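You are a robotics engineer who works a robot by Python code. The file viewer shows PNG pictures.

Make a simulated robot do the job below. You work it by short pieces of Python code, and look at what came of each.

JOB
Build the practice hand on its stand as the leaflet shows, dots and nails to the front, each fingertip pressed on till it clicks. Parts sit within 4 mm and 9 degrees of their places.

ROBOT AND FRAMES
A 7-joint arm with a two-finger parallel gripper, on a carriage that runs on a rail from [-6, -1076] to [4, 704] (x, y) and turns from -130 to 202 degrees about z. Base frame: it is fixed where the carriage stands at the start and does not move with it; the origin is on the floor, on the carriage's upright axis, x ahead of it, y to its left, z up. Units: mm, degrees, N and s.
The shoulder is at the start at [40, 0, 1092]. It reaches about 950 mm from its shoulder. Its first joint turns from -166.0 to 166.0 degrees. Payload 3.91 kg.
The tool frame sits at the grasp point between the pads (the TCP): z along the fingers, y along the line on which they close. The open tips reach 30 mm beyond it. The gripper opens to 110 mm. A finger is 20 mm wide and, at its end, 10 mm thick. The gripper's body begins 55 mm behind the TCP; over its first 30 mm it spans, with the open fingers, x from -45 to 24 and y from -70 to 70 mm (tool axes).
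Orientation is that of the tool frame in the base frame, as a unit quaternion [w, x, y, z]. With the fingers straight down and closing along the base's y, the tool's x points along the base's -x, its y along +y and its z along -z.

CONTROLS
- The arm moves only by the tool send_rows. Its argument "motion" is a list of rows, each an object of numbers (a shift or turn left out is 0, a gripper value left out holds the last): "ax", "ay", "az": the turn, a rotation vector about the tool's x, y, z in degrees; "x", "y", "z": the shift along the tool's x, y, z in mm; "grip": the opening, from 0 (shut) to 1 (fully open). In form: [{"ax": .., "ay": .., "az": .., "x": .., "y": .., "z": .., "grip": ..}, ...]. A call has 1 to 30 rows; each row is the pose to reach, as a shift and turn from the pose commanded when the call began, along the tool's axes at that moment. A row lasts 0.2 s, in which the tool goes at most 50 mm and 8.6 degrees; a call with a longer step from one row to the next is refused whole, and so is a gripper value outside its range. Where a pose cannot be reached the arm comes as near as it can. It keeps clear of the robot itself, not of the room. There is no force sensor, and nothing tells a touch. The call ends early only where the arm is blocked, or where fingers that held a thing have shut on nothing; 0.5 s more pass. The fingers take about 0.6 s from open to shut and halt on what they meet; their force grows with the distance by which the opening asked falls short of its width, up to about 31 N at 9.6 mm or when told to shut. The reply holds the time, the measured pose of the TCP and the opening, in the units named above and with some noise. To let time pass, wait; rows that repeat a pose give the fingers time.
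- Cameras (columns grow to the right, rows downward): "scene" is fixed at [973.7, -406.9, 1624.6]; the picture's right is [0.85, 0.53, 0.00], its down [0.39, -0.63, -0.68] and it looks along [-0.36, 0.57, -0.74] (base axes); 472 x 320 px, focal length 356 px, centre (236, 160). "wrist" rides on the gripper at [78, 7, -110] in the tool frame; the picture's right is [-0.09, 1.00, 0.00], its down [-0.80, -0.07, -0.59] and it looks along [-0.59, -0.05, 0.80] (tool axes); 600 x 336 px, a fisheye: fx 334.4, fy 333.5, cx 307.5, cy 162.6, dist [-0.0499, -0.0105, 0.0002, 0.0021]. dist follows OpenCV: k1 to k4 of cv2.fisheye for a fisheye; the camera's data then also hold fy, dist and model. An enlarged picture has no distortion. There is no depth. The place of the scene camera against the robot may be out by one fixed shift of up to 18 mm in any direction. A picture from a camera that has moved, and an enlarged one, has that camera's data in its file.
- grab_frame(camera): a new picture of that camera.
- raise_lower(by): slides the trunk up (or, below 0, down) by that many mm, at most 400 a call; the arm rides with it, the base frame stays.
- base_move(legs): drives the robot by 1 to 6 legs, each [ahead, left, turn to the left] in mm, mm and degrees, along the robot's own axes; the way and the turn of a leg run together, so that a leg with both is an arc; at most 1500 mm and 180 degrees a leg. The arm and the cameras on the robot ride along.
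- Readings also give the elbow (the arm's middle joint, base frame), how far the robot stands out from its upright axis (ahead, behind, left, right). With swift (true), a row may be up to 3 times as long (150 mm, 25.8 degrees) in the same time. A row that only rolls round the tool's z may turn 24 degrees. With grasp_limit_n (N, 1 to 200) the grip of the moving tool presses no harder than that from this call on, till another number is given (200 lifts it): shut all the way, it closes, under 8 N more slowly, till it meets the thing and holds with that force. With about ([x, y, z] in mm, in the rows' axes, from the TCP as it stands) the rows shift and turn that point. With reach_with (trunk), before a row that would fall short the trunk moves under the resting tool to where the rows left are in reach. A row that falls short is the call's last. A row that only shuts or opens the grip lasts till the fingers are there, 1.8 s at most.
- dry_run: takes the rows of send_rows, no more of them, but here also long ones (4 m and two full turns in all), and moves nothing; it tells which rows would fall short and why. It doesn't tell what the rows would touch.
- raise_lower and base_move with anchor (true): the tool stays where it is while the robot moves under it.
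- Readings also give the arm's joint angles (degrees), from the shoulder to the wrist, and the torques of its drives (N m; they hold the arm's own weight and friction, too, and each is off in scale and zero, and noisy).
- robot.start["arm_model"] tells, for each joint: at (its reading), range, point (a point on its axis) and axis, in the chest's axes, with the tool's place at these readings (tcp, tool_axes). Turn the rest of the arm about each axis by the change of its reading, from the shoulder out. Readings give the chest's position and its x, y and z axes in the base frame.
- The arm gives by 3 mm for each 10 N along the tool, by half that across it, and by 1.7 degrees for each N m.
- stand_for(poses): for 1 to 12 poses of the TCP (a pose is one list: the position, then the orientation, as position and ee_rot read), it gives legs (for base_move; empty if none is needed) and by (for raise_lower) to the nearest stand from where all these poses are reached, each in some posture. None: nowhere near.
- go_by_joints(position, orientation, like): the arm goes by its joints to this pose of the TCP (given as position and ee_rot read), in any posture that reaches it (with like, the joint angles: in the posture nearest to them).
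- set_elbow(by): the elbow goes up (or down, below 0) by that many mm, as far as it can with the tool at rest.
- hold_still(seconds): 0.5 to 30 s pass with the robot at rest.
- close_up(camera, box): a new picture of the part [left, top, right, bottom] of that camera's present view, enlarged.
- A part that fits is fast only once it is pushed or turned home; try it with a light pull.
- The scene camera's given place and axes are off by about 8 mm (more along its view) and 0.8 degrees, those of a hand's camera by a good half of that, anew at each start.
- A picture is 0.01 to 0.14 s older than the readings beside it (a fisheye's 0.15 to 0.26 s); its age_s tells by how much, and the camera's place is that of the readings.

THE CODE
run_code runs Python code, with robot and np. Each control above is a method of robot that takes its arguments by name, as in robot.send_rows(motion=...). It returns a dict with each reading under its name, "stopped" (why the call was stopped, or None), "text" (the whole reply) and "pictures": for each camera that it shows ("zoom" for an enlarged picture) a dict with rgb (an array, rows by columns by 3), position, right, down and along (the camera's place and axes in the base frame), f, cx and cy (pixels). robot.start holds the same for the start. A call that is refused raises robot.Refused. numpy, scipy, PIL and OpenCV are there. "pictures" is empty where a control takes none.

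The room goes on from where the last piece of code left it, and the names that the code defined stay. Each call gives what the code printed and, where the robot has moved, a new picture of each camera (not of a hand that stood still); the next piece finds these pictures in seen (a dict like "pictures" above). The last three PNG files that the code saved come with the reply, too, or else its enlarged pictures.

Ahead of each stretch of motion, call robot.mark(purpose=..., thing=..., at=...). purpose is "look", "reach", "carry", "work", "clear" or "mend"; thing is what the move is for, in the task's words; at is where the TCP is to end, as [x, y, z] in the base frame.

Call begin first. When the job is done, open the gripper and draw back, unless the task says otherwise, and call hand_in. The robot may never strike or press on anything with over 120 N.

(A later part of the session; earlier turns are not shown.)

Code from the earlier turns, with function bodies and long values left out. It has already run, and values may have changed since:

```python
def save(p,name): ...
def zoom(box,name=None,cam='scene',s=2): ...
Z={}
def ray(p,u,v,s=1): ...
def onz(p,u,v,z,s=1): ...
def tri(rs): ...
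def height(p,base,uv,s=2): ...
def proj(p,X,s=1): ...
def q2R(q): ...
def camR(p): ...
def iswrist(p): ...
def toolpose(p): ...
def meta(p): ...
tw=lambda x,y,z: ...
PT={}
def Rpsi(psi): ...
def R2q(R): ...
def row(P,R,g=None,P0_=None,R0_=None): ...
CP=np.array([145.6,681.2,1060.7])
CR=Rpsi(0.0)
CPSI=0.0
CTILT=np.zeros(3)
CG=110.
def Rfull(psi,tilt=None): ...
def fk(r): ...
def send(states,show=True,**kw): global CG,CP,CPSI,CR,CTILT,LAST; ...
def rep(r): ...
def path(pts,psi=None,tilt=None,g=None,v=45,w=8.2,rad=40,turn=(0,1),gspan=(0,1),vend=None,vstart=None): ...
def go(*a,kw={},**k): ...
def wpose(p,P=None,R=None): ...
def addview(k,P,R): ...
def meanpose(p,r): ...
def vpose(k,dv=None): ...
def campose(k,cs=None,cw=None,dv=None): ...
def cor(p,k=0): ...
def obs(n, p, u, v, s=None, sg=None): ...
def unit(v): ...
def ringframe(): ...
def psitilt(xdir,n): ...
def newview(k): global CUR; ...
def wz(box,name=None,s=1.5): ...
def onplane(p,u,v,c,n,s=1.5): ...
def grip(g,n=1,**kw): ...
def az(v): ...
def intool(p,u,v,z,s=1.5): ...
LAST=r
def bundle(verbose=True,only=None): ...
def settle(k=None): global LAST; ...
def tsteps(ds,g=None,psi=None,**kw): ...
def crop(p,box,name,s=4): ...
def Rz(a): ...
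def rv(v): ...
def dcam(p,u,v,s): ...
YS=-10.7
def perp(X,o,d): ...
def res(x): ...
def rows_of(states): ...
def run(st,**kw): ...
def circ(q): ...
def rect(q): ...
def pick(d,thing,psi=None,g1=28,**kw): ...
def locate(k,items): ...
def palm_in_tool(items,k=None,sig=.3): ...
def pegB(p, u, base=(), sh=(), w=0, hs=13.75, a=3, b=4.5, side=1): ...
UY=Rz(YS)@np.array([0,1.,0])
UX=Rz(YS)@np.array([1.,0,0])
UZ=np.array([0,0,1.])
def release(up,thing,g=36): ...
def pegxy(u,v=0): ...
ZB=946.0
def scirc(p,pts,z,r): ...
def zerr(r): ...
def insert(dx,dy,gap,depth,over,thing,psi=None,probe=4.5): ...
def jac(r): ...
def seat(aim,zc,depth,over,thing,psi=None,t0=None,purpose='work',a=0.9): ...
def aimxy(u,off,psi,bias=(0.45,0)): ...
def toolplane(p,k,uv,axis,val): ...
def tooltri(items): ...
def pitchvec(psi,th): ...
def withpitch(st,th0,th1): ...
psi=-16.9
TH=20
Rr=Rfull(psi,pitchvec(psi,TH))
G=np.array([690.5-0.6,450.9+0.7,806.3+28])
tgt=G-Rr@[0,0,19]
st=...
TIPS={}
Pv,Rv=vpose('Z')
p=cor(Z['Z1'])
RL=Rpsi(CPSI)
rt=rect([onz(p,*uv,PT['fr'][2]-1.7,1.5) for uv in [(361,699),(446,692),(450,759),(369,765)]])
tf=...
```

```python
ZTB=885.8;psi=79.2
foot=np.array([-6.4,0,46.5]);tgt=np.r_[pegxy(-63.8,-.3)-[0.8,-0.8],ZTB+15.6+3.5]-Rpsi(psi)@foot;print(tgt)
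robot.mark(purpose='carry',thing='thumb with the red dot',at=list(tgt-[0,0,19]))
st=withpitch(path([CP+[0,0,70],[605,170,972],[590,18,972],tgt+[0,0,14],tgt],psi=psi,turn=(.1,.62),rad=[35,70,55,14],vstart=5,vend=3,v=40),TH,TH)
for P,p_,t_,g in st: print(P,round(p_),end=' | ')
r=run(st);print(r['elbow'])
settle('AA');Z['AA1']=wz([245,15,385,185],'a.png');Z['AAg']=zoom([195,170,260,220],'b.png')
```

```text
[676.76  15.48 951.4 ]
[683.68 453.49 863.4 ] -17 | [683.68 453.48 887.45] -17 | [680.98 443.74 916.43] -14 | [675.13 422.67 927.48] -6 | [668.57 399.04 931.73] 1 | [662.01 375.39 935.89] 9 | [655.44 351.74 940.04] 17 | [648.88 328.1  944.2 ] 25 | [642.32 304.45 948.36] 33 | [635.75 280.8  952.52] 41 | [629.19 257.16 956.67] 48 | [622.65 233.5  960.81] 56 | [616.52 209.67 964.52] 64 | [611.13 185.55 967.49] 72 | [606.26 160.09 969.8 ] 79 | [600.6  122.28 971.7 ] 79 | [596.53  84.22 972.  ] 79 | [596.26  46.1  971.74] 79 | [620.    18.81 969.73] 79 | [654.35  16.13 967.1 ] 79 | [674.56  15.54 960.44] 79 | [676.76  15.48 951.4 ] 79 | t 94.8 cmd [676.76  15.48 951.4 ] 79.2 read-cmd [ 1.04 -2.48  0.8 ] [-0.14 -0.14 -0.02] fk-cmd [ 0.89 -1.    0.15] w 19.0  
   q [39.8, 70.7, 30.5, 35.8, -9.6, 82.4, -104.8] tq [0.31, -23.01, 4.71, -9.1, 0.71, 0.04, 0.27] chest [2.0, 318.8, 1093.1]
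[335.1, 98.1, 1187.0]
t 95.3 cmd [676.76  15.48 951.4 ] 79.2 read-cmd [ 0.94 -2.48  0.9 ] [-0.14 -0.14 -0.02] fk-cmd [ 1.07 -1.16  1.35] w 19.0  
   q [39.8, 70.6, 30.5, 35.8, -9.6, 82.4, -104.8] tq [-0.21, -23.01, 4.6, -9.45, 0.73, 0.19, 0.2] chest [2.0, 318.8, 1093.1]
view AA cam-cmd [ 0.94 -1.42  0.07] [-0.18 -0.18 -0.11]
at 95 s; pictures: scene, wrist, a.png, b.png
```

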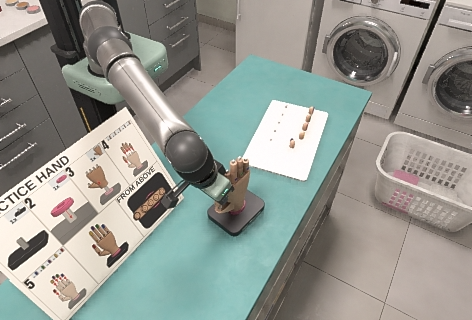

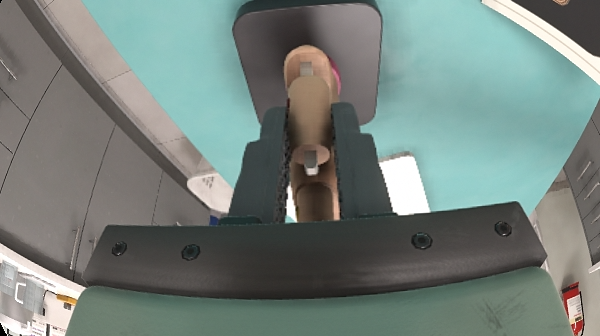

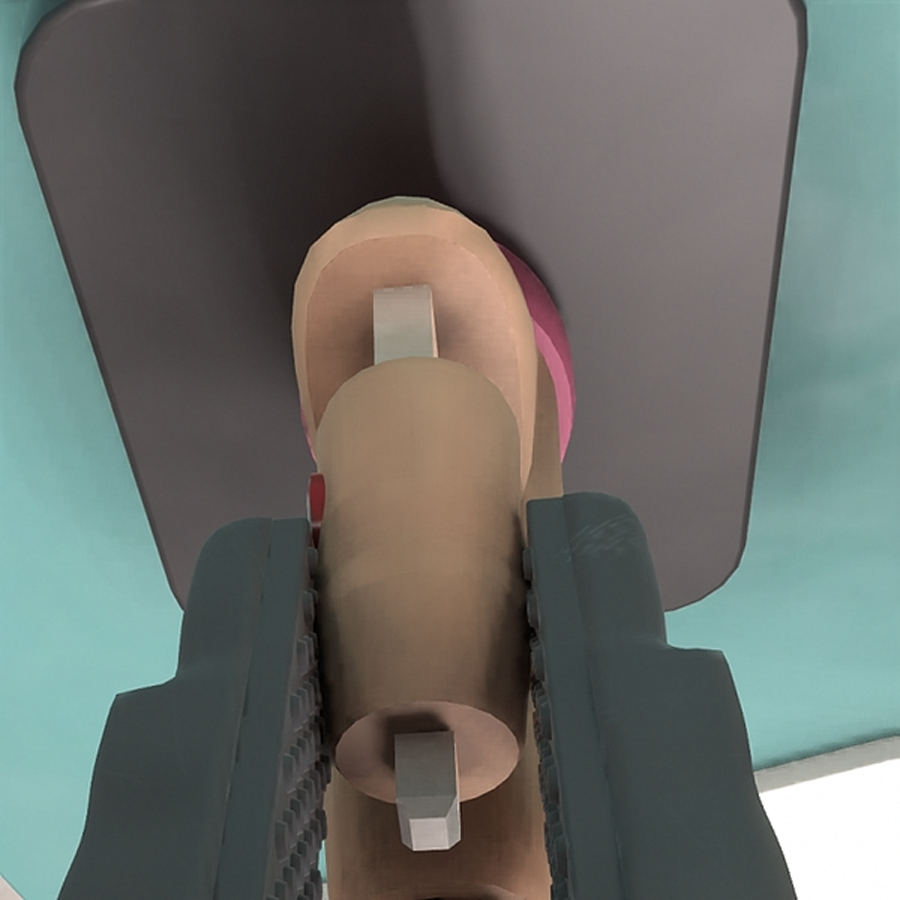

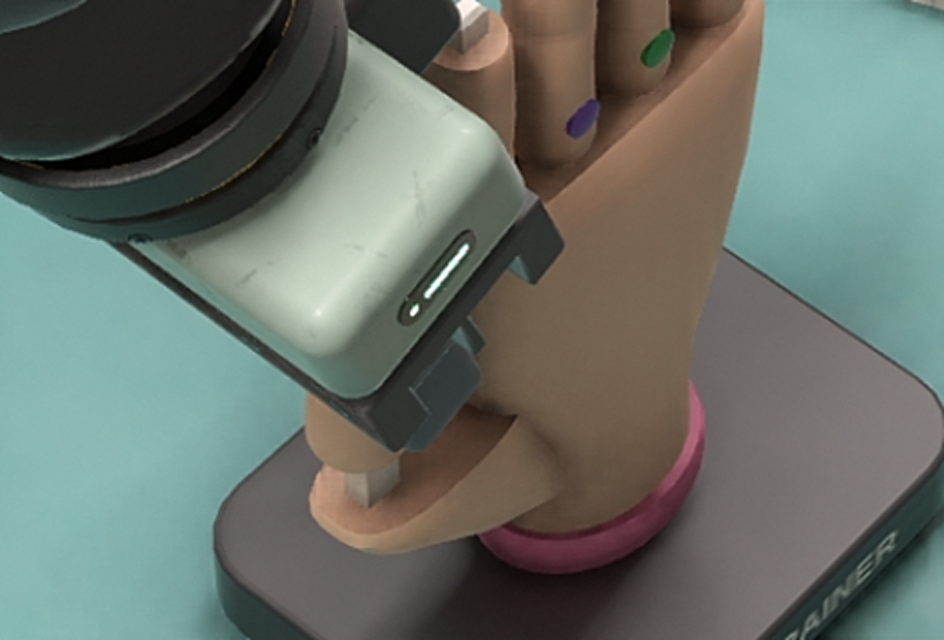

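```python
Z['AA2']=wz([272,40,342,110],'a.png');Z['AAg2']=zoom([207,193,239,215],'b.png')
```

```text
at 95 s; pictures: a.png, b.png
```

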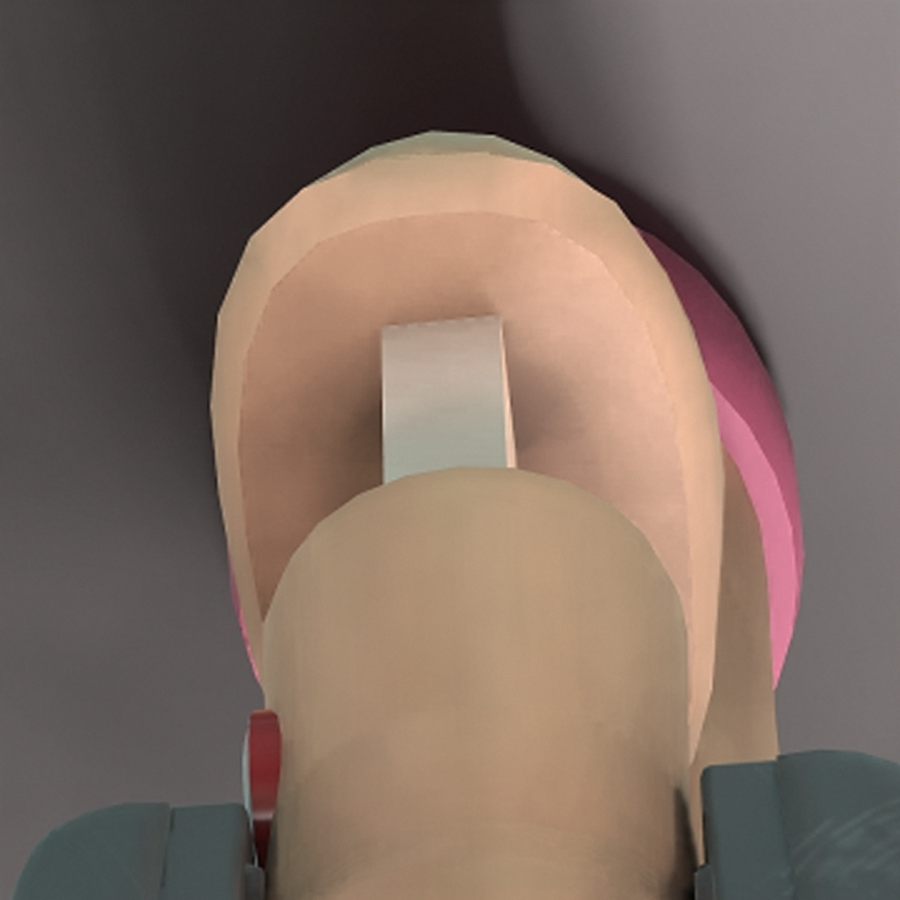

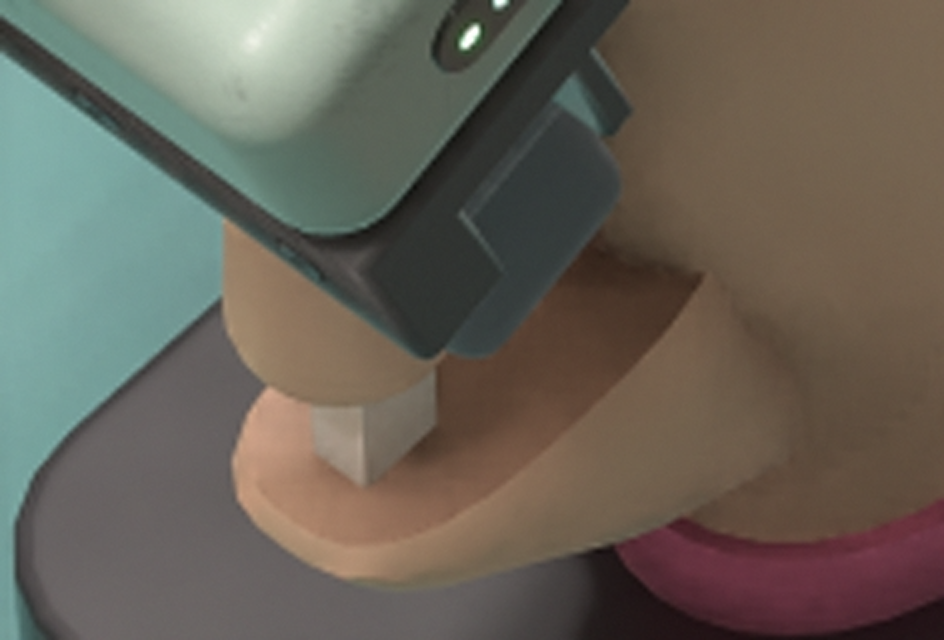

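```python
Pv,Rv=vpose('AA');p=cor(Z['AA2']);RP=Rz(YS)
for zb_ in (885,886):
  b=np.array([onz(p,*uv,zb_,1.5) for uv in [(382,326),(500,316)]]);pw=b.mean(0)+UY*4.5
  ps=(onz(cor(Z['AAg2']),365,488,zb_,2)-RP@[3,-4.5,0]+(onz(cor(Z['AAg2']),313,450,zb_,2)+onz(cor(Z['AAg2']),437,423,zb_,2))/2)/2
  print('zb',zb_,'peg wrist',pw,'width',np.linalg.norm(b[0]-b[1]),'scene',ps)
  for fz in (45.5,46.5,47.5):
    z=Pv[2]-fz
    cw=circ([onz(p,*uv,z+.3,1.5) for uv in [(266,612),(298,545),(355,495),(430,470),(500,467),(570,482),(635,525),(678,595)]])
    cs,e=scirc(Z['AAg2'],[(226,325),(243,362),(280,393),(340,406),(400,394),(440,364)],z+.8,9.8)
    print('  fz',fz,'wrist peg-foot (front,pinky)',(RP.T@np.r_[pw[:2]-cw[0],0])[:2],cw[1],'scene',(RP.T@np.r_[ps[:2]-cs,0])[:2],round(e,2))
tf=circ([onz(cor(Z['AA1']),*uv,Pv[2]-46.5+39.4,1.5) for uv in [(335,753),(360,718),(425,700),(490,713),(520,750),(490,790),(365,790)]]);print('top face',tf,circ([onz(p,*uv,Pv[2]-46.2,1.5) for uv in [(266,612),(298,545),(355,495),(430,470),(500,467),(570,482),(635,525),(678,595)]]))
```

```text
zb 885 peg wrist [680.35  22.   885.  ] width 6.0434582591627235 scene [679.06  21.13 885.  ]
  fz 45.5 wrist peg-foot (front,pinky) [1.02 4.06] 9.78 scene [-0.63  3.45] 0.13
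  fz 46.5 wrist peg-foot (front,pinky) [0.96 3.1 ] 9.87 scene [-0.11  2.96] 0.14
  fz 47.5 wrist peg-foot (front,pinky) [0.91 2.14] 9.95 scene [0.41 2.46] 0.15
zb 886 peg wrist [680.15  21.22 886.  ] width 6.000171579638787 scene [679.47  20.55 886.  ]
  fz 45.5 wrist peg-foot (front,pinky) [0.96 3.25] 9.78 scene [-0.12  2.95] 0.13
  fz 46.5 wrist peg-foot (front,pinky) [0.91 2.3 ] 9.87 scene [0.4  2.46] 0.14
  fz 47.5 wrist peg-foot (front,pinky) [0.86 1.34] 9.95 scene [0.92 1.97] 0.15
top face (array([678.95,  19.38]), 7.93) (array([678.83,  19.13]), 9.87)
at 95 s; pictures: none, as the robot has not moved
```

```python
aim=(CP+(UX*.8+UY*2.1)*.85)[:2]
ok=seat(aim,948.4,15.8,3,'thumb with the red dot')
settle('AB');Z['AB1']=wz([245,15,385,185],'a.png');Z['ABg']=zoom([195,170,260,220],'b.png')
```

```text
t 97.0 cmd [677.76  17.11 943.6 ] 79.2 read-cmd [ 0.54 -1.11 -0.4 ] [-0.23 -0.21 -0.04] fk-cmd [2.13 0.39 0.31] w 19.0  
   q [39.5, 71.2, 30.4, 36.0, -9.7, 81.6, -104.8] tq [-0.29, -22.5, 5.31, -8.64, 1.06, 0.09, 0.17] chest [2.0, 318.8, 1093.1]
probe: z lag -0.04 dtq [0.51 0.81]
t 98.1 cmd [677.76  17.11 929.6 ] 79.2 read-cmd [-1.16 -3.11  3.2 ] [-0.15 -0.3  -0.05] fk-cmd [ 0.66 -0.25  2.09] w 19.0  
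   q [39.9, 71.6, 30.3, 37.3, -9.7, 80.0, -105.1] tq [-1.26, -20.01, 4.66, -6.28, 0.55, 0.11, 0.18] chest [1.6, 318.7, 1093.2]
t 98.6 cmd [677.76  17.11 929.6 ] 79.2 read-cmd [-1.16 -3.11  3.2 ] [-0.15 -0.3  -0.05] fk-cmd [ 0.13 -1.36  2.09] w 19.0  
   q [40.0, 71.6, 30.3, 37.3, -9.7, 80.0, -105.1] tq [-1.41, -20.01, 4.28, -6.34, 0.61, 0.2, 0.24] chest [1.7, 318.8, 1093.1]
view AB cam-cmd [-0.01 -2.46  2.95] [-0.15 -0.25 -0.19]
at 99 s; pictures: scene, wrist, a.png, b.png
```

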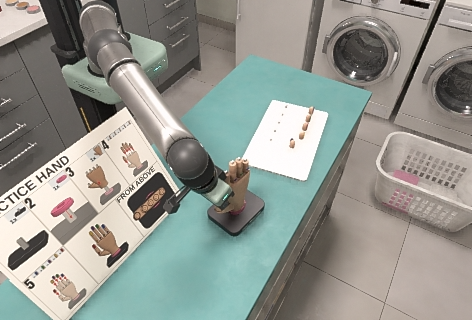

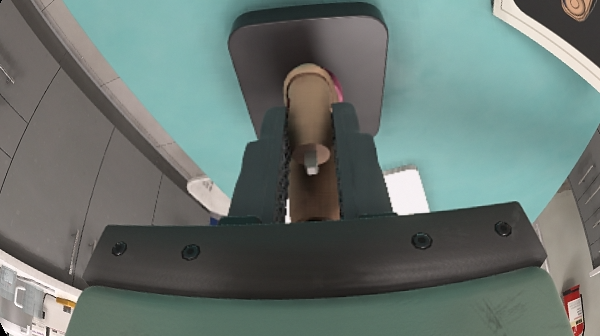

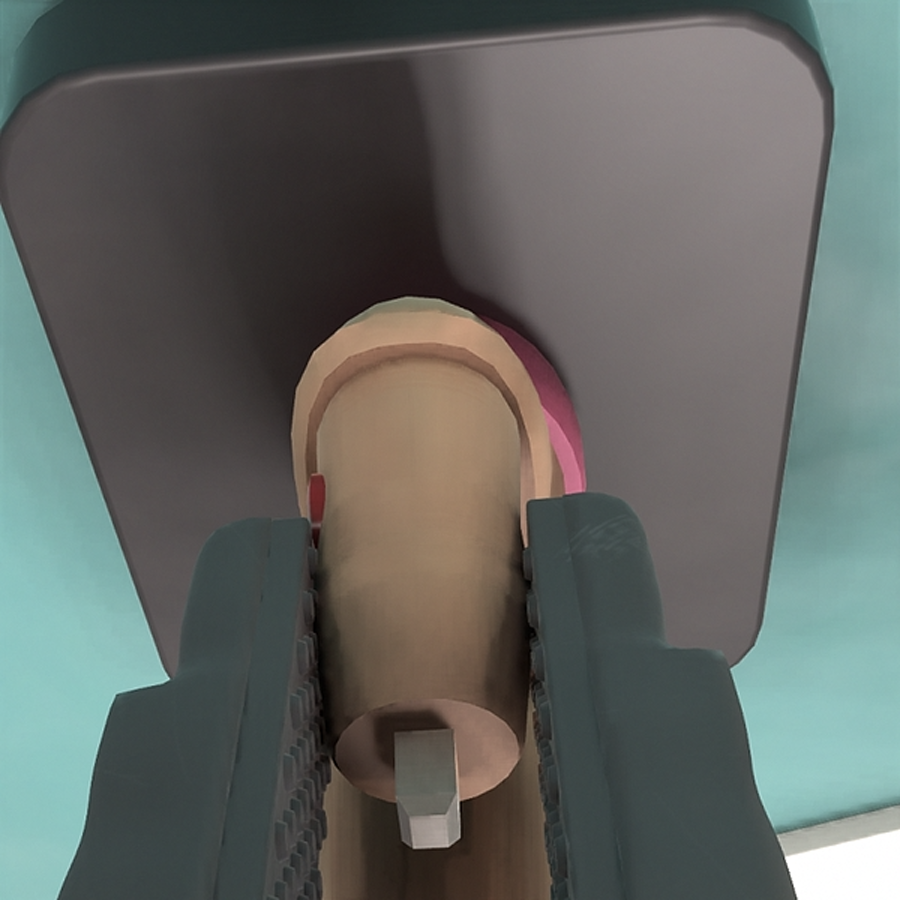

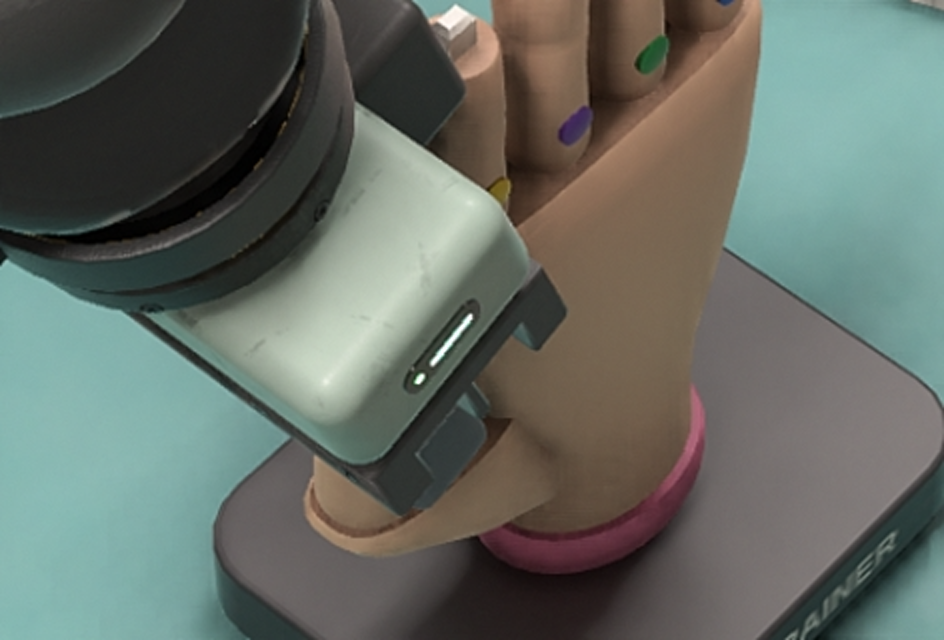

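```python
for n_,k,uv,c_ in [('tr','A3',(109,593),(107,527)),('tg','A3',(428,596),(432,530)),('tp','A3',(753,600),(756,534)),('ty','A2',(513,811),(508,753))]:
    print(n_,[ (lambda d:(round(az(d),1),round(np.linalg.norm(d[:2]),1)))(onz(cor(Z[k]),*uv,PT[n_][2]+h,1.5)-onz(cor(Z[k]),*c_,PT[n_][2],1.5)) for h in (2,3,4)])
print(tri([ray(cor(Z['L4']),510,240,1),ray(cor(Z['A2']),513,811,1.5)])[0]-PT['ty'])
release(2.5,'thumb with the red dot')
psi=99.3;Rr=Rfull(psi,pitchvec(psi,10))
G=np.r_[TIPS['tr'][:2]+[-0.9,1.2],806.3+14.5];tgt=G-Rr@[0,0,20];print(tgt)
robot.mark(purpose='reach',thing='red fingertip',at=list(tgt))
st=withpitch(path([CP+UZ*46,[590,18,978],[605,170,975],tgt+[-10,-35,85],tgt+[0,0,38]],psi=psi,g=36,turn=(.45,.9),rad=[9,55,70,35],vstart=8,vend=4,w=7),20,10)
r=run(st)
settle('AC');Z['AC1']=wz([262,60,358,156],'a.png');Z['ACg']=zoom([200,150,270,215],'b.png')
```

```text
tr [(np.float64(9.6), np.float64(10.9)), (np.float64(10.1), np.float64(9.9)), (np.float64(10.8), np.float64(9.0))]
tg [(np.float64(8.5), np.float64(10.9)), (np.float64(7.9), np.float64(9.9)), (np.float64(7.1), np.float64(9.0))]
tp [(np.float64(12.7), np.float64(11.0)), (np.float64(11.4), np.float64(10.0)), (np.float64(9.8), np.float64(9.0))]
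ty [(np.float64(8.9), np.float64(10.9)), (np.float64(10.5), np.float64(9.9)), (np.float64(12.4), np.float64(8.9))]
[8.93 1.83 3.72]
[719.95 485.16 840.5 ]
t 103.0 cmd [719.95 485.16 878.5 ] 99.3 read-cmd [-0.05  1.94 -1.2 ] [ 0.18 -0.06 -0.02] fk-cmd [-0.58  3.14 -1.28] w 36.3  
   q [0.9, 68.0, 28.2, 53.1, -17.9, 62.5, -80.5] tq [-0.02, -22.96, 5.08, -9.12, 0.37, -0.16, 0.29] chest [2.1, 318.9, 1093.1]
t 103.5 cmd [719.95 485.16 878.5 ] 99.3 read-cmd [-0.25  1.64 -0.8 ] [ 0.18 -0.06 -0.02] fk-cmd [-0.2   2.21 -0.62] w 36.3  
   q [1.0, 67.9, 28.2, 53.2, -17.9, 62.4, -80.5] tq [0.04, -22.38, 5.41, -8.81, 0.46, -0.09, 0.22] chest [2.0, 318.8, 1093.1]
view AC cam-cmd [1.1  1.56 0.83] [ 0.19 -0.07 -0.2 ]
at 103 s; pictures: scene, wrist, a.png, b.png
```

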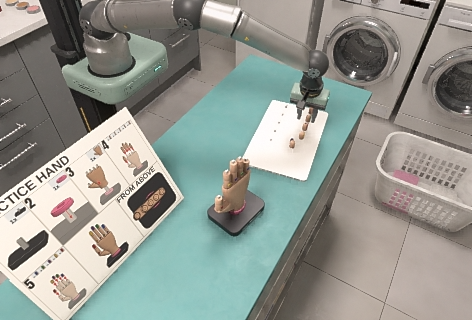

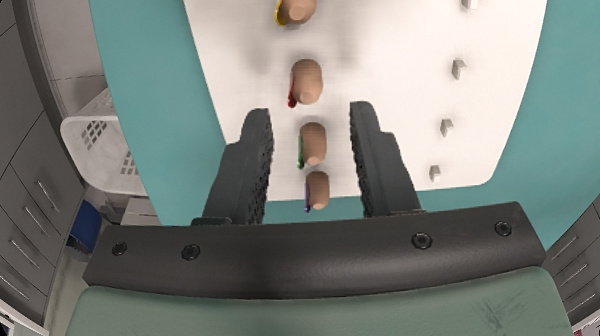

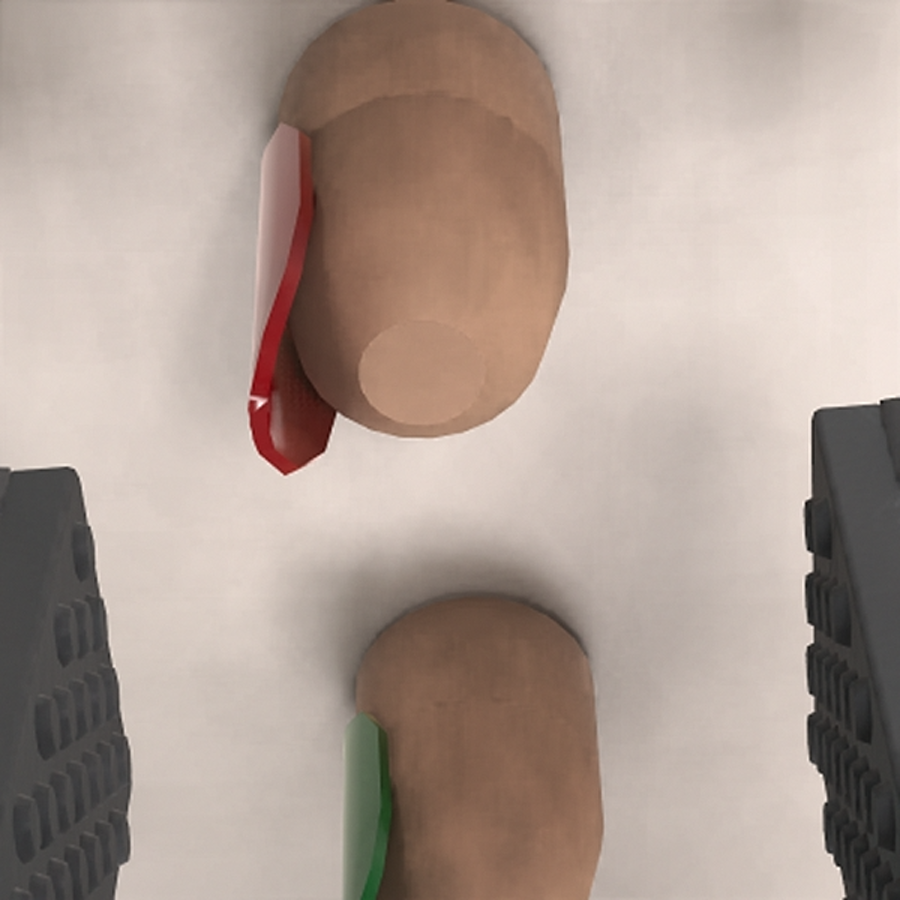

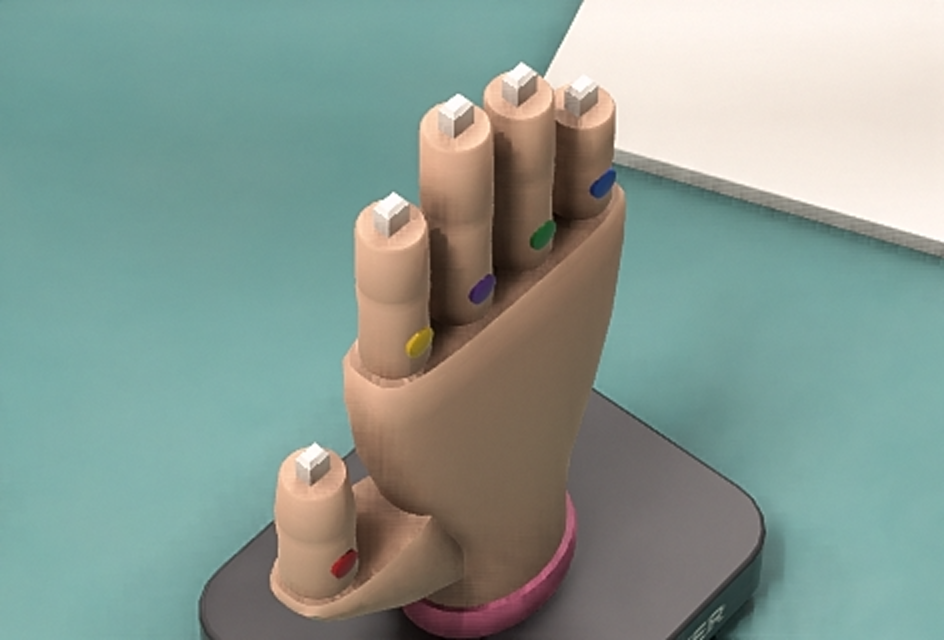

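```python
Z['AC2']=wz([275,115,365,215],'e.png')
Pv,Rv=vpose('AC');t_=onz(cor(Z['AC1']),423,373,TIPS['tr'][2],1.5);print(t_,TIPS['tr'])
err=Pv-CP;mean=np.array([0.7,-1.3,0]);exp=mean+0.6*(err-mean);print(err,exp)
G=np.r_[t_[:2]+[0.3,0.05],806.3+14.5];tgt=G-CR@[0,0,20]-exp
r=pick(CR.T@(tgt-CP),'red fingertip',psi=CPSI+0.7,g1=30)
newview('AD');Z['AD1']=wz([262,70,362,170],'a.png');Z['ADg']=zoom([270,100,330,150],'b.png')
```

```text
[721.46 488.61 833.26] [720.29 487.39 833.26]
[0.42 1.6  0.02] [0.53 0.44 0.01]
t 104.9 cmd [721.79 484.79 840.49] 100.0 read-cmd [ 0.11 -0.19 -1.29] [-0.07 -0.07 -0.4 ] fk-cmd [ 0.41  1.81 -2.14] w 15.9  
   q [0.4, 71.9, 27.5, 51.3, -18.6, 60.3, -81.6] tq [-0.43, -22.51, 5.29, -8.85, 0.38, 0.0, 0.29] chest [2.0, 318.8, 1093.1]
view AD cam-cmd [ 1.72 -0.94 -3.68] [-0.07 -0.07 -0.32]
at 105 s; pictures: scene, wrist, e.png, a.png, b.png
```

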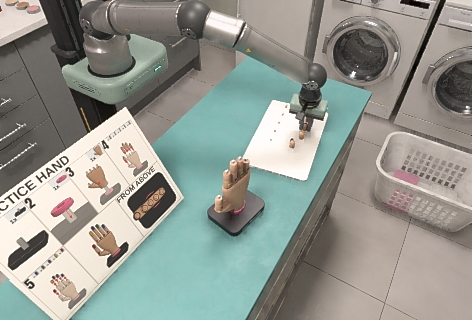

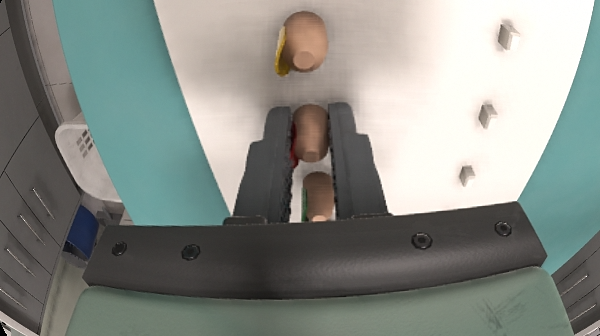

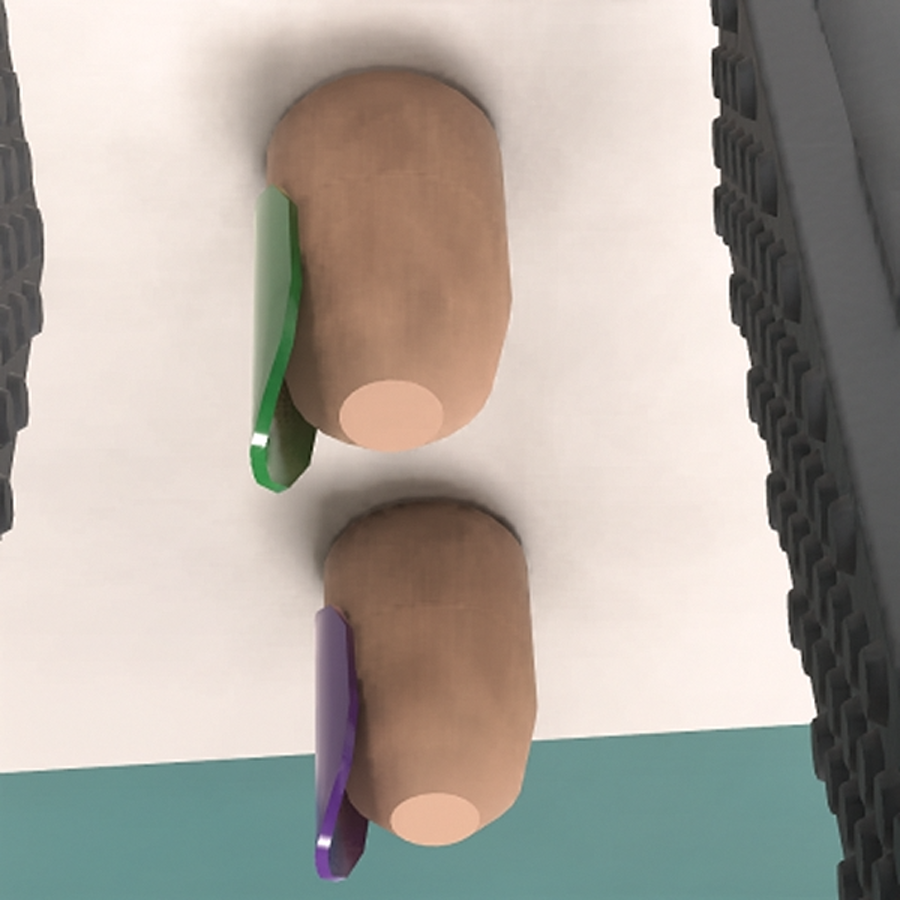

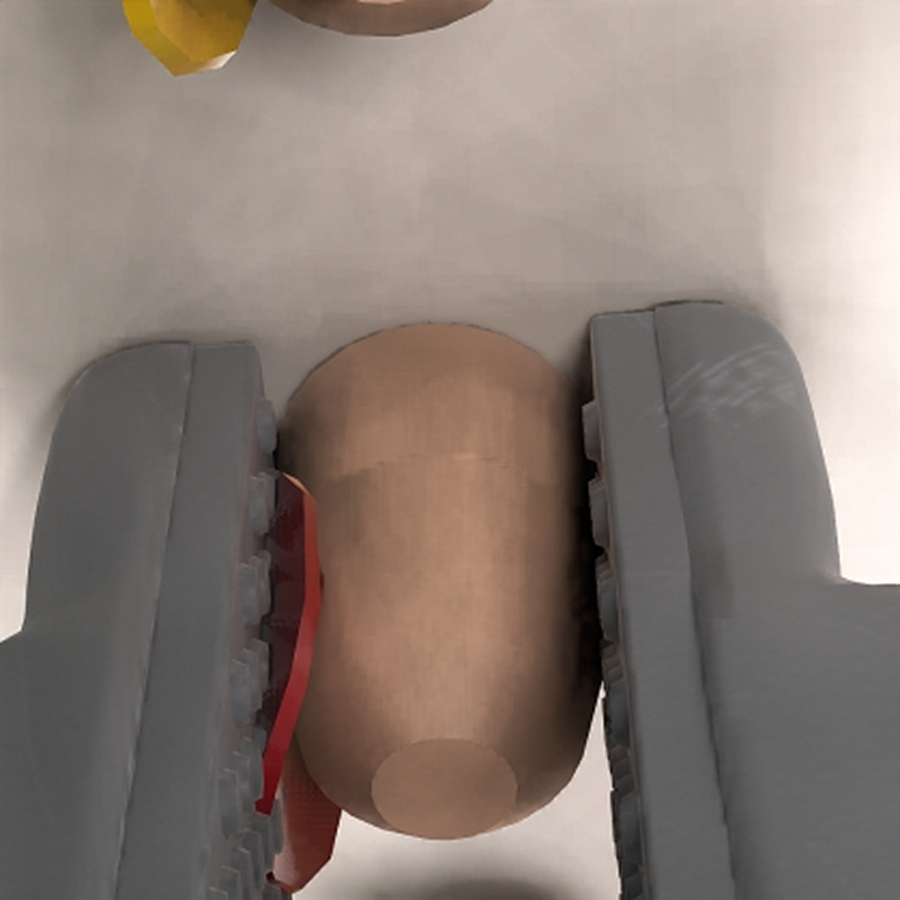

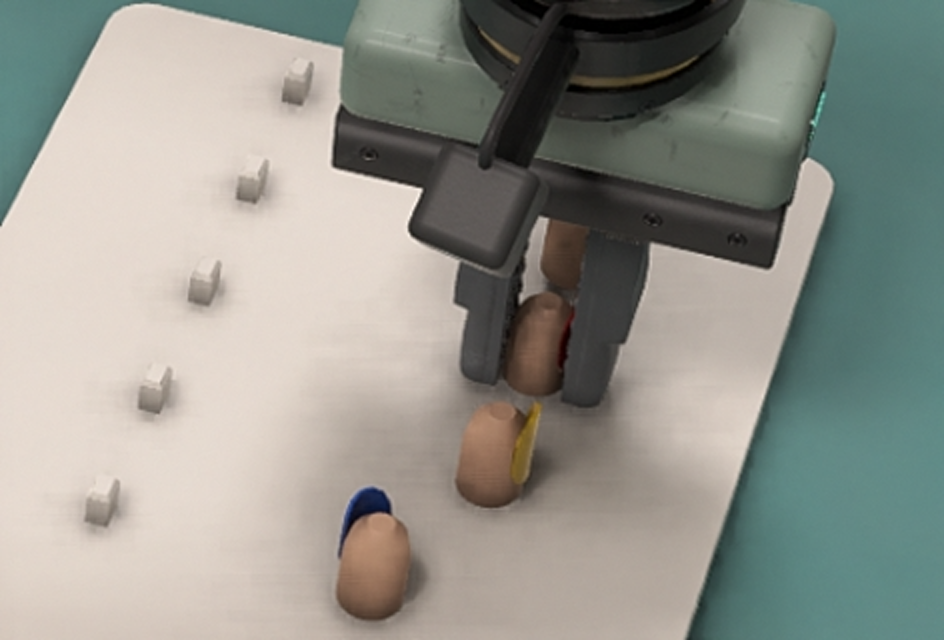

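```python
Z['AD2']=wz([268,8,340,80],'a.png',s=1)
for n_,uv in [('tg',(391,415)),('tp',(435,819))]: print(n_,onz(cor(Z['AC2']),*uv,TIPS[n_][2],1.5)-TIPS[n_])
for n_,uv in [('ty',(501,410)),('tb',(379,523)),('tr',(548,301))]: print(n_,onz(cor(Z['ADg']),*uv,TIPS[n_][2],2)-TIPS[n_])
FT={}
for n_,u,uv in [('r',-63.8,(314,454)),('y',-34.5,(393,203)),('p',-11.5,(457,102)),('g',11.5,(521,71)),('b',34.5,(582,85))]:
    FT[n_]=height(cor(Z['ACg']),np.r_[pegxy(u),0],uv);print(n_,FT[n_],FT[n_][:2]-pegxy(u),PT['f'+n_][2]-806.3+(ZB if n_!='r' else 885.8))
```

```text
tg [1.46 0.8  0.  ]
tp [1.35 0.52 0.  ]
ty [0.05 0.39 0.  ]
tb [-0.37 -0.43  0.  ]
tr [1.   0.15 0.  ]
r [679.06  20.92 934.03] [0.01 0.01] 933.2365640126985
y [ 685.18   50.14 1001.28] [0.68 0.44] 1002.1778305060532
p [ 689.27   72.61 1017.39] [0.51 0.31] 1019.0818690922562
g [ 693.52   95.18 1009.78] [0.48 0.28] 1009.8187080674768
b [697.95 117.85 986.68] [0.64 0.35] 988.5529448983375
at 105 s; pictures: a.png
```

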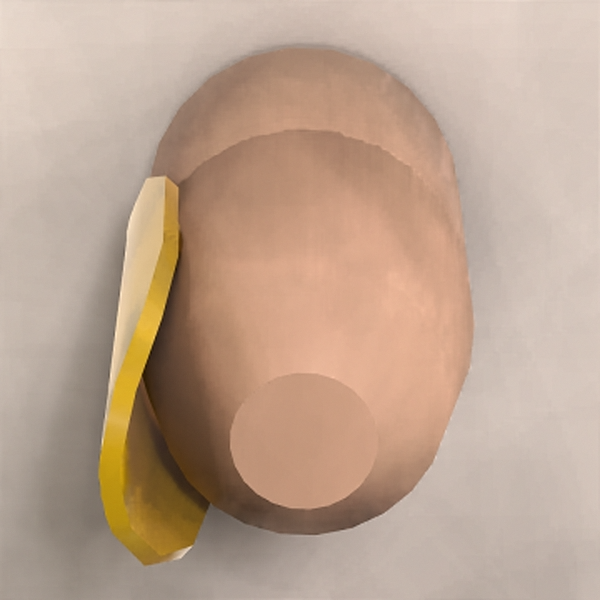

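```python
Pv,Rv=vpose('AD');RL=Rpsi(CPSI)
print('pitch',np.linalg.norm(PT['tp']-PT['ty'])/3)
for dz in (4,5,6,7):
    a_=onz(cor(Z['AD1']),444,787,Pv[2]-dz,1.5);b_=onz(cor(Z['AD2']),304,441,Pv[2]-dz,1);print(dz,np.linalg.norm(a_-b_).round(2),RL.T@(a_-Pv),RL.T@(b_-Pv),np.linalg.norm(onz(cor(Z['AD2']),230,445,Pv[2]-dz,1)-onz(cor(Z['AD2']),378,437,Pv[2]-dz,1)).round(2))
for dz in (31,32,33,34):
    a_=circ([RL.T@(onz(cor(Z['AD1']),*uv,Pv[2]-dz,1.5)-Pv) for uv in [(290,400),(330,357),(380,332),(432,323),(490,331),(540,356),(577,392)]])
    b_=circ([RL.T@(onz(cor(Z['AD2']),*uv,Pv[2]-dz,1)-Pv) for uv in [(157,155),(190,96),(245,58),(305,46),(370,62),(425,110),(452,170)]]);print(dz,a_,b_)
```

```text
pitch 45.75276749666447
4 44.14 [-1.55  0.04  4.  ] [42.57  1.51  4.  ] 6.79
5 44.61 [-2.57 -0.03  5.  ] [42.02  1.45  5.  ] 6.86
6 45.08 [-3.58 -0.09  6.  ] [41.48  1.4   6.  ] 6.93
7 45.55 [-4.59 -0.16  7.  ] [40.93  1.35  7.  ] 7.0
31 (array([-3.44, -0.15]), 8.41) (array([41.73,  1.41]), 8.24)
32 (array([-4.24, -0.21]), 8.48) (array([41.29,  1.37]), 8.3)
33 (array([-5.04, -0.26]), 8.55) (array([40.86,  1.33]), 8.37)
34 (array([-5.84, -0.32]), 8.62) (array([40.43,  1.29]), 8.44)
at 105 s; pictures: none, as the robot has not moved
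```

```python
psi=79.3;foot=np.array([-4.8,-0.15,33.0]);tgt=np.r_[FT['r'][:2]+[0.4,0]-[0.9,-0.9],933.4+3.2]-Rpsi(psi)@foot;print(tgt)
robot.mark(purpose='carry',thing='red fingertip',at=list(tgt-[0,0,11]))
st=withpitch(path([CP+[0,0,70],[605,170,985],[590,18,987],tgt+[0,0,13],tgt],psi=psi,turn=(.1,.55),rad=[40,70,55,13],vstart=4,vend=3,v=42),10,10)
r=run(st)
settle('AE');Z['AE1']=wz([262,70,362,170],'a.png');Z['AEg']=zoom([200,180,245,212],'b.png')
```

```text
[677.52  17.13 969.6 ]
t 109.0 cmd [677.52  17.13 969.6 ] 79.3 read-cmd [ 1.08 -1.23 -1.4 ] [-0.15 -0.08 -0.3 ] fk-cmd [ 1.45 -0.27 -0.9 ] w 16.2  
   q [36.7, 65.3, 25.3, 41.4, -13.6, 78.4, -101.0] tq [0.18, -22.92, 4.05, -9.42, 0.47, -0.07, 0.27] chest [2.0, 318.9, 1093.0]
t 109.5 cmd [677.52  17.13 969.6 ] 79.3 read-cmd [ 1.28 -1.23 -1.  ] [-0.15 -0.08 -0.3 ] fk-cmd [ 1.98  0.84 -0.9 ] w 16.2  
   q [36.6, 65.3, 25.3, 41.4, -13.6, 78.4, -100.9] tq [-0.37, -22.16, 4.12, -9.53, 0.43, 0.05, 0.23] chest [2.0, 318.8, 1093.0]
view AE cam-cmd [ 2.03 -1.33 -0.95] [-0.16  0.02 -0.43]
at 109 s; pictures: scene, wrist, a.png, b.png
```

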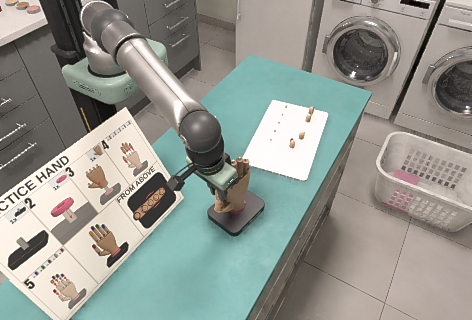

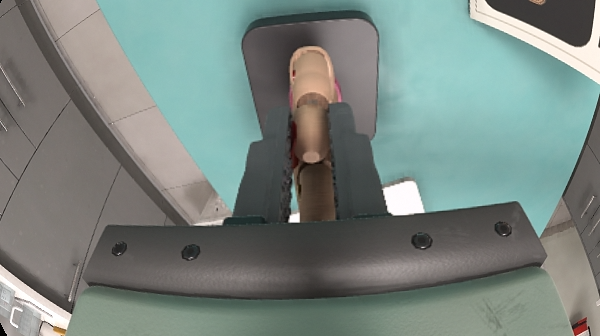

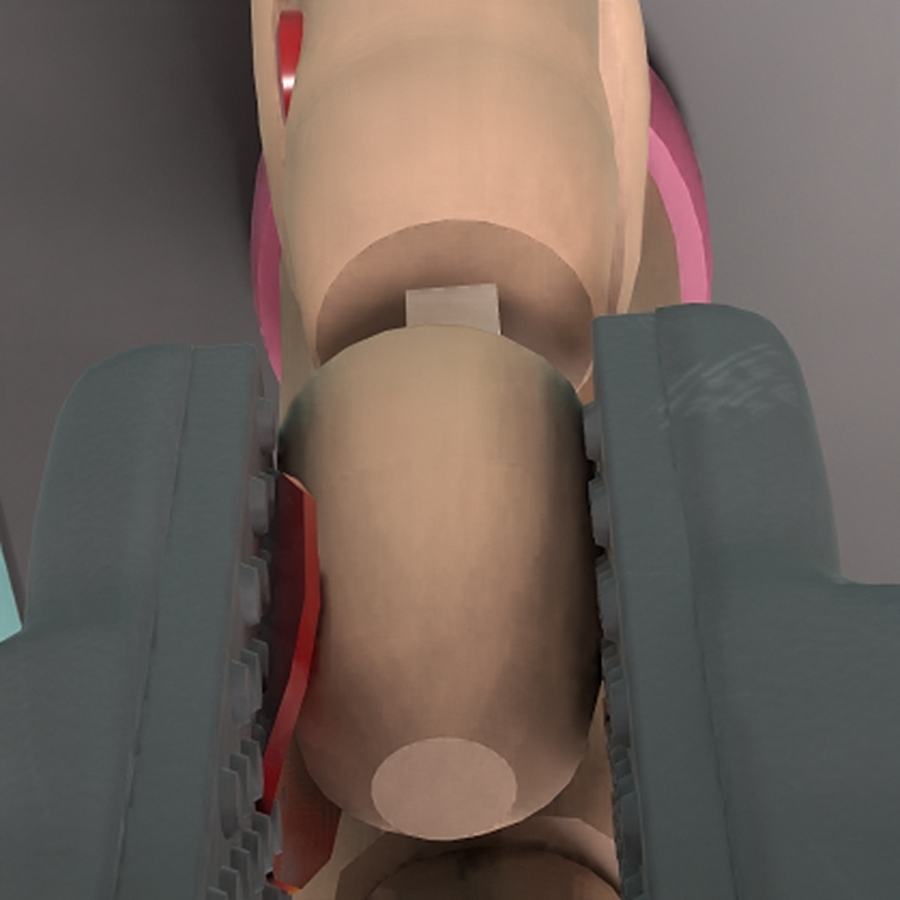

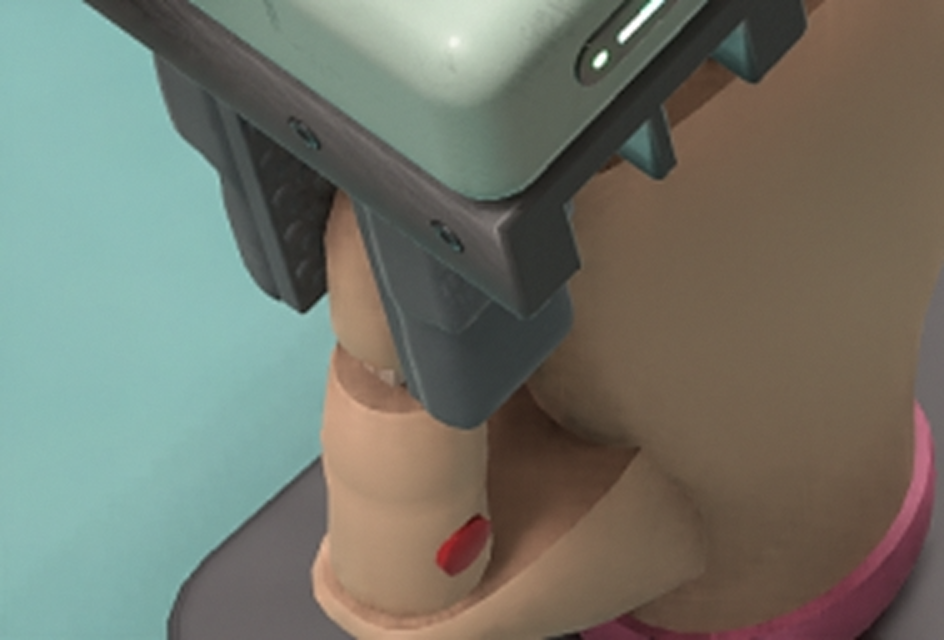

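```python
def level(p,uv,dz,s=1.5):
    Pv,Rv=vpose(p['view']);return Rpsi(CPSI).T@(onz(cor(p),*uv,Pv[2]-dz,s)-Pv)
def tipoff(p,face,pegb,rim,top,zface,fz):
    Pv,Rv=vpose(p['view']);out=None
    for e in (-1,0,1):
        dz=Pv[2]-zface+e
        c=circ([level(p,uv,dz) for uv in face]);b=np.array([level(p,uv,dz) for uv in pegb]) if pegb else None
        print('dz',round(dz,1),'face',c,*(('peg',b.mean(0)[:2]-[3.5,0],'w',np.linalg.norm(b[0]-b[1]).round(2),'yaw',round(az(b[1]-b[0])-90,1)) if pegb else ()))
        if e==0: out=(c[0]+[c[1]-8,0]+b.mean(0)[:2]-[3.5,0])/2 if pegb else c[0]+[c[1]-8,0]
    f=circ([level(p,uv,fz) for uv in rim]);t=level(p,top,fz-26);print('foot',f,'top',t)
    ft=f[0]+[f[1]-8.4,0];print('offset',out-ft);return out-ft
d=tipoff(Z['AE1'],[(315,335),(335,277),(385,236),(455,219),(525,235),(572,273),(592,320)],[(406,290),(496,284)],[(292,398),(330,358),(380,333),(432,324),(490,331),(540,356),(577,392)],(444,787),925.4,33)
```

```text
dz 42.2 face (array([-4.25,  1.11]), 7.8) peg [-4.36  1.23] w 5.01 yaw 1.2
dz 43.2 face (array([-4.99,  1.07]), 7.86) peg [-5.07  1.19] w 5.04 yaw 1.2
dz 44.2 face (array([-5.73,  1.03]), 7.92) peg [-5.78  1.16] w 5.08 yaw 1.2
foot (array([-5.06, -0.17]), 8.55) top [-4.58 -0.15  7.  ]
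offset [-0.19  1.3 ]
at 109 s; pictures: none, as the robot has not moved
```

```python
aim=(CP+Rpsi(CPSI)@np.r_[d,0]*.85)[:2];T0=np.array(LAST['joint torques'])
ok=seat(aim,966.9,8,3,'red fingertip',psi=78.7)
settle('AF');Z['AF1']=wz([262,70,362,170],'a.png');Z['AFg']=zoom([200,180,245,212],'b.png')
```

```text
t 111.2 cmd [676.47  17.49 962.1 ] 78.7 read-cmd [ 0.33 -2.19  1.6 ] [-0.25 -0.22 -0.13] fk-cmd [ 1.86 -0.84  1.28] w 16.2  
   q [36.9, 65.3, 25.2, 42.3, -13.5, 77.4, -100.6] tq [0.04, -20.65, 3.78, -7.7, 0.43, 0.16, 0.19] chest [1.8, 318.9, 1093.0]
probe: z lag 1.44 dtq [1.51 1.83]
t 112.0 cmd [676.47  17.49 955.9 ] 78.7 read-cmd [ 1.03 -3.79  6.1 ] [-0.26 -0.38 -0.23] fk-cmd [ 1.77 -0.98  5.18] w 16.2  
   q [37.0, 65.3, 25.2, 42.7, -13.5, 76.9, -100.6] tq [-0.55, -17.5, 3.04, -6.46, 0.27, 0.18, 0.15] chest [1.5, 318.9, 1093.0]
t 112.5 cmd [676.47  17.49 955.9 ] 78.7 read-cmd [ 1.13 -3.89  6.  ] [-0.26 -0.38 -0.23] fk-cmd [ 1.89 -1.25  4.54] w 16.2  
   q [37.0, 65.4, 25.2, 42.6, -13.5, 76.9, -100.6] tq [-0.48, -18.03, 3.37, -5.97, 0.32, 0.22, 0.25] chest [1.6, 318.9, 1093.0]
view AF cam-cmd [ 0.26 -1.94  6.28] [-0.22 -0.28 -0.24]
at 113 s; pictures: scene, wrist, a.png, b.png
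```

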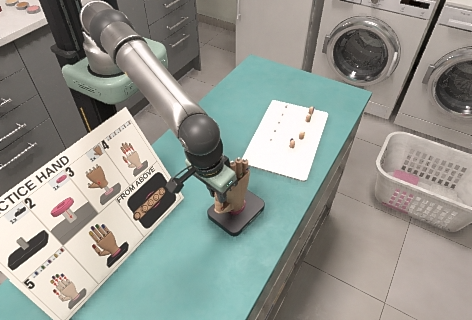

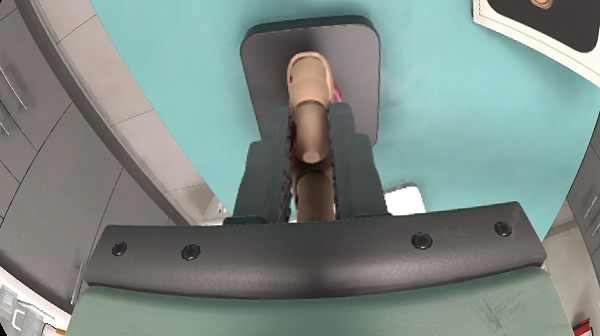

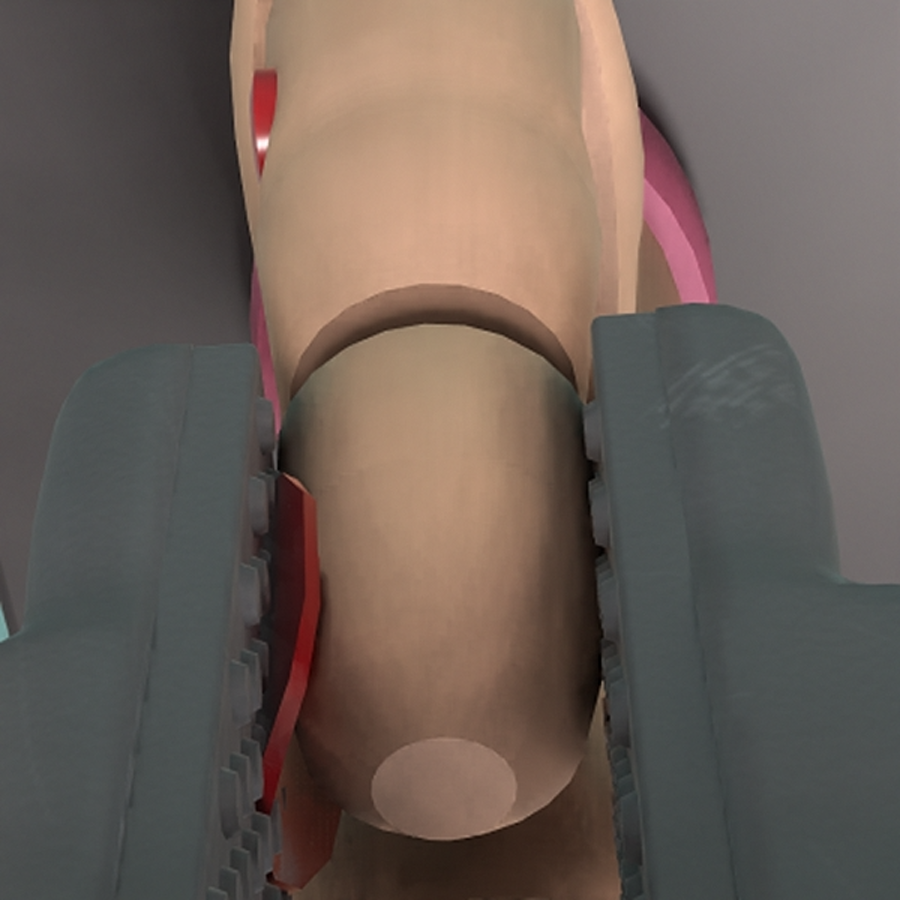

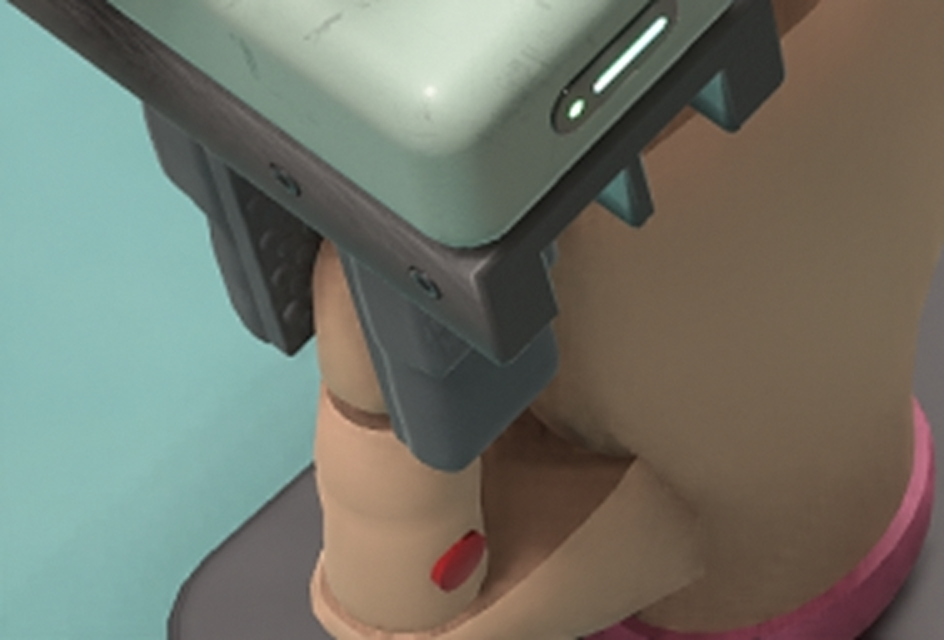

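```python
def zsteps(ds,**kw): return send([(CP+[0,0,z],CPSI,CTILT,CG) for z in ds],**kw)
r=zsteps([-2,-4,-6])
settle('AG');Z['AG1']=wz([262,70,362,170],'a.png');Z['AGg']=zoom([195,165,270,235],'b.png')
```

```text
t 113.4 cmd [676.47  17.49 949.9 ] 78.7 read-cmd [ 0.53 -2.49  7.9 ] [-0.19 -0.46 -0.31] fk-cmd [ 1.7  -1.04  6.95] w 16.2  
   q [37.1, 65.3, 25.1, 43.4, -13.5, 76.0, -100.6] tq [-0.62, -15.7, 2.87, -3.91, 0.22, 0.47, 0.25] chest [2.5, 320.9, 1092.7]
t 113.9 cmd [676.47  17.49 949.9 ] 78.7 read-cmd [ 0.53 -2.49  7.9 ] [-0.19 -0.46 -0.31] fk-cmd [ 1.37 -0.91  6.96] w 16.2  
   q [37.1, 65.3, 25.1, 43.4, -13.5, 76.1, -100.6] tq [-0.95, -15.18, 2.63, -4.48, 0.15, 0.55, 0.17] chest [2.6, 320.9, 1092.6]
view AG cam-cmd [ 0.95 -2.07  7.48] [-0.27 -0.47 -0.35]
at 114 s; pictures: scene, wrist, a.png, b.png
```

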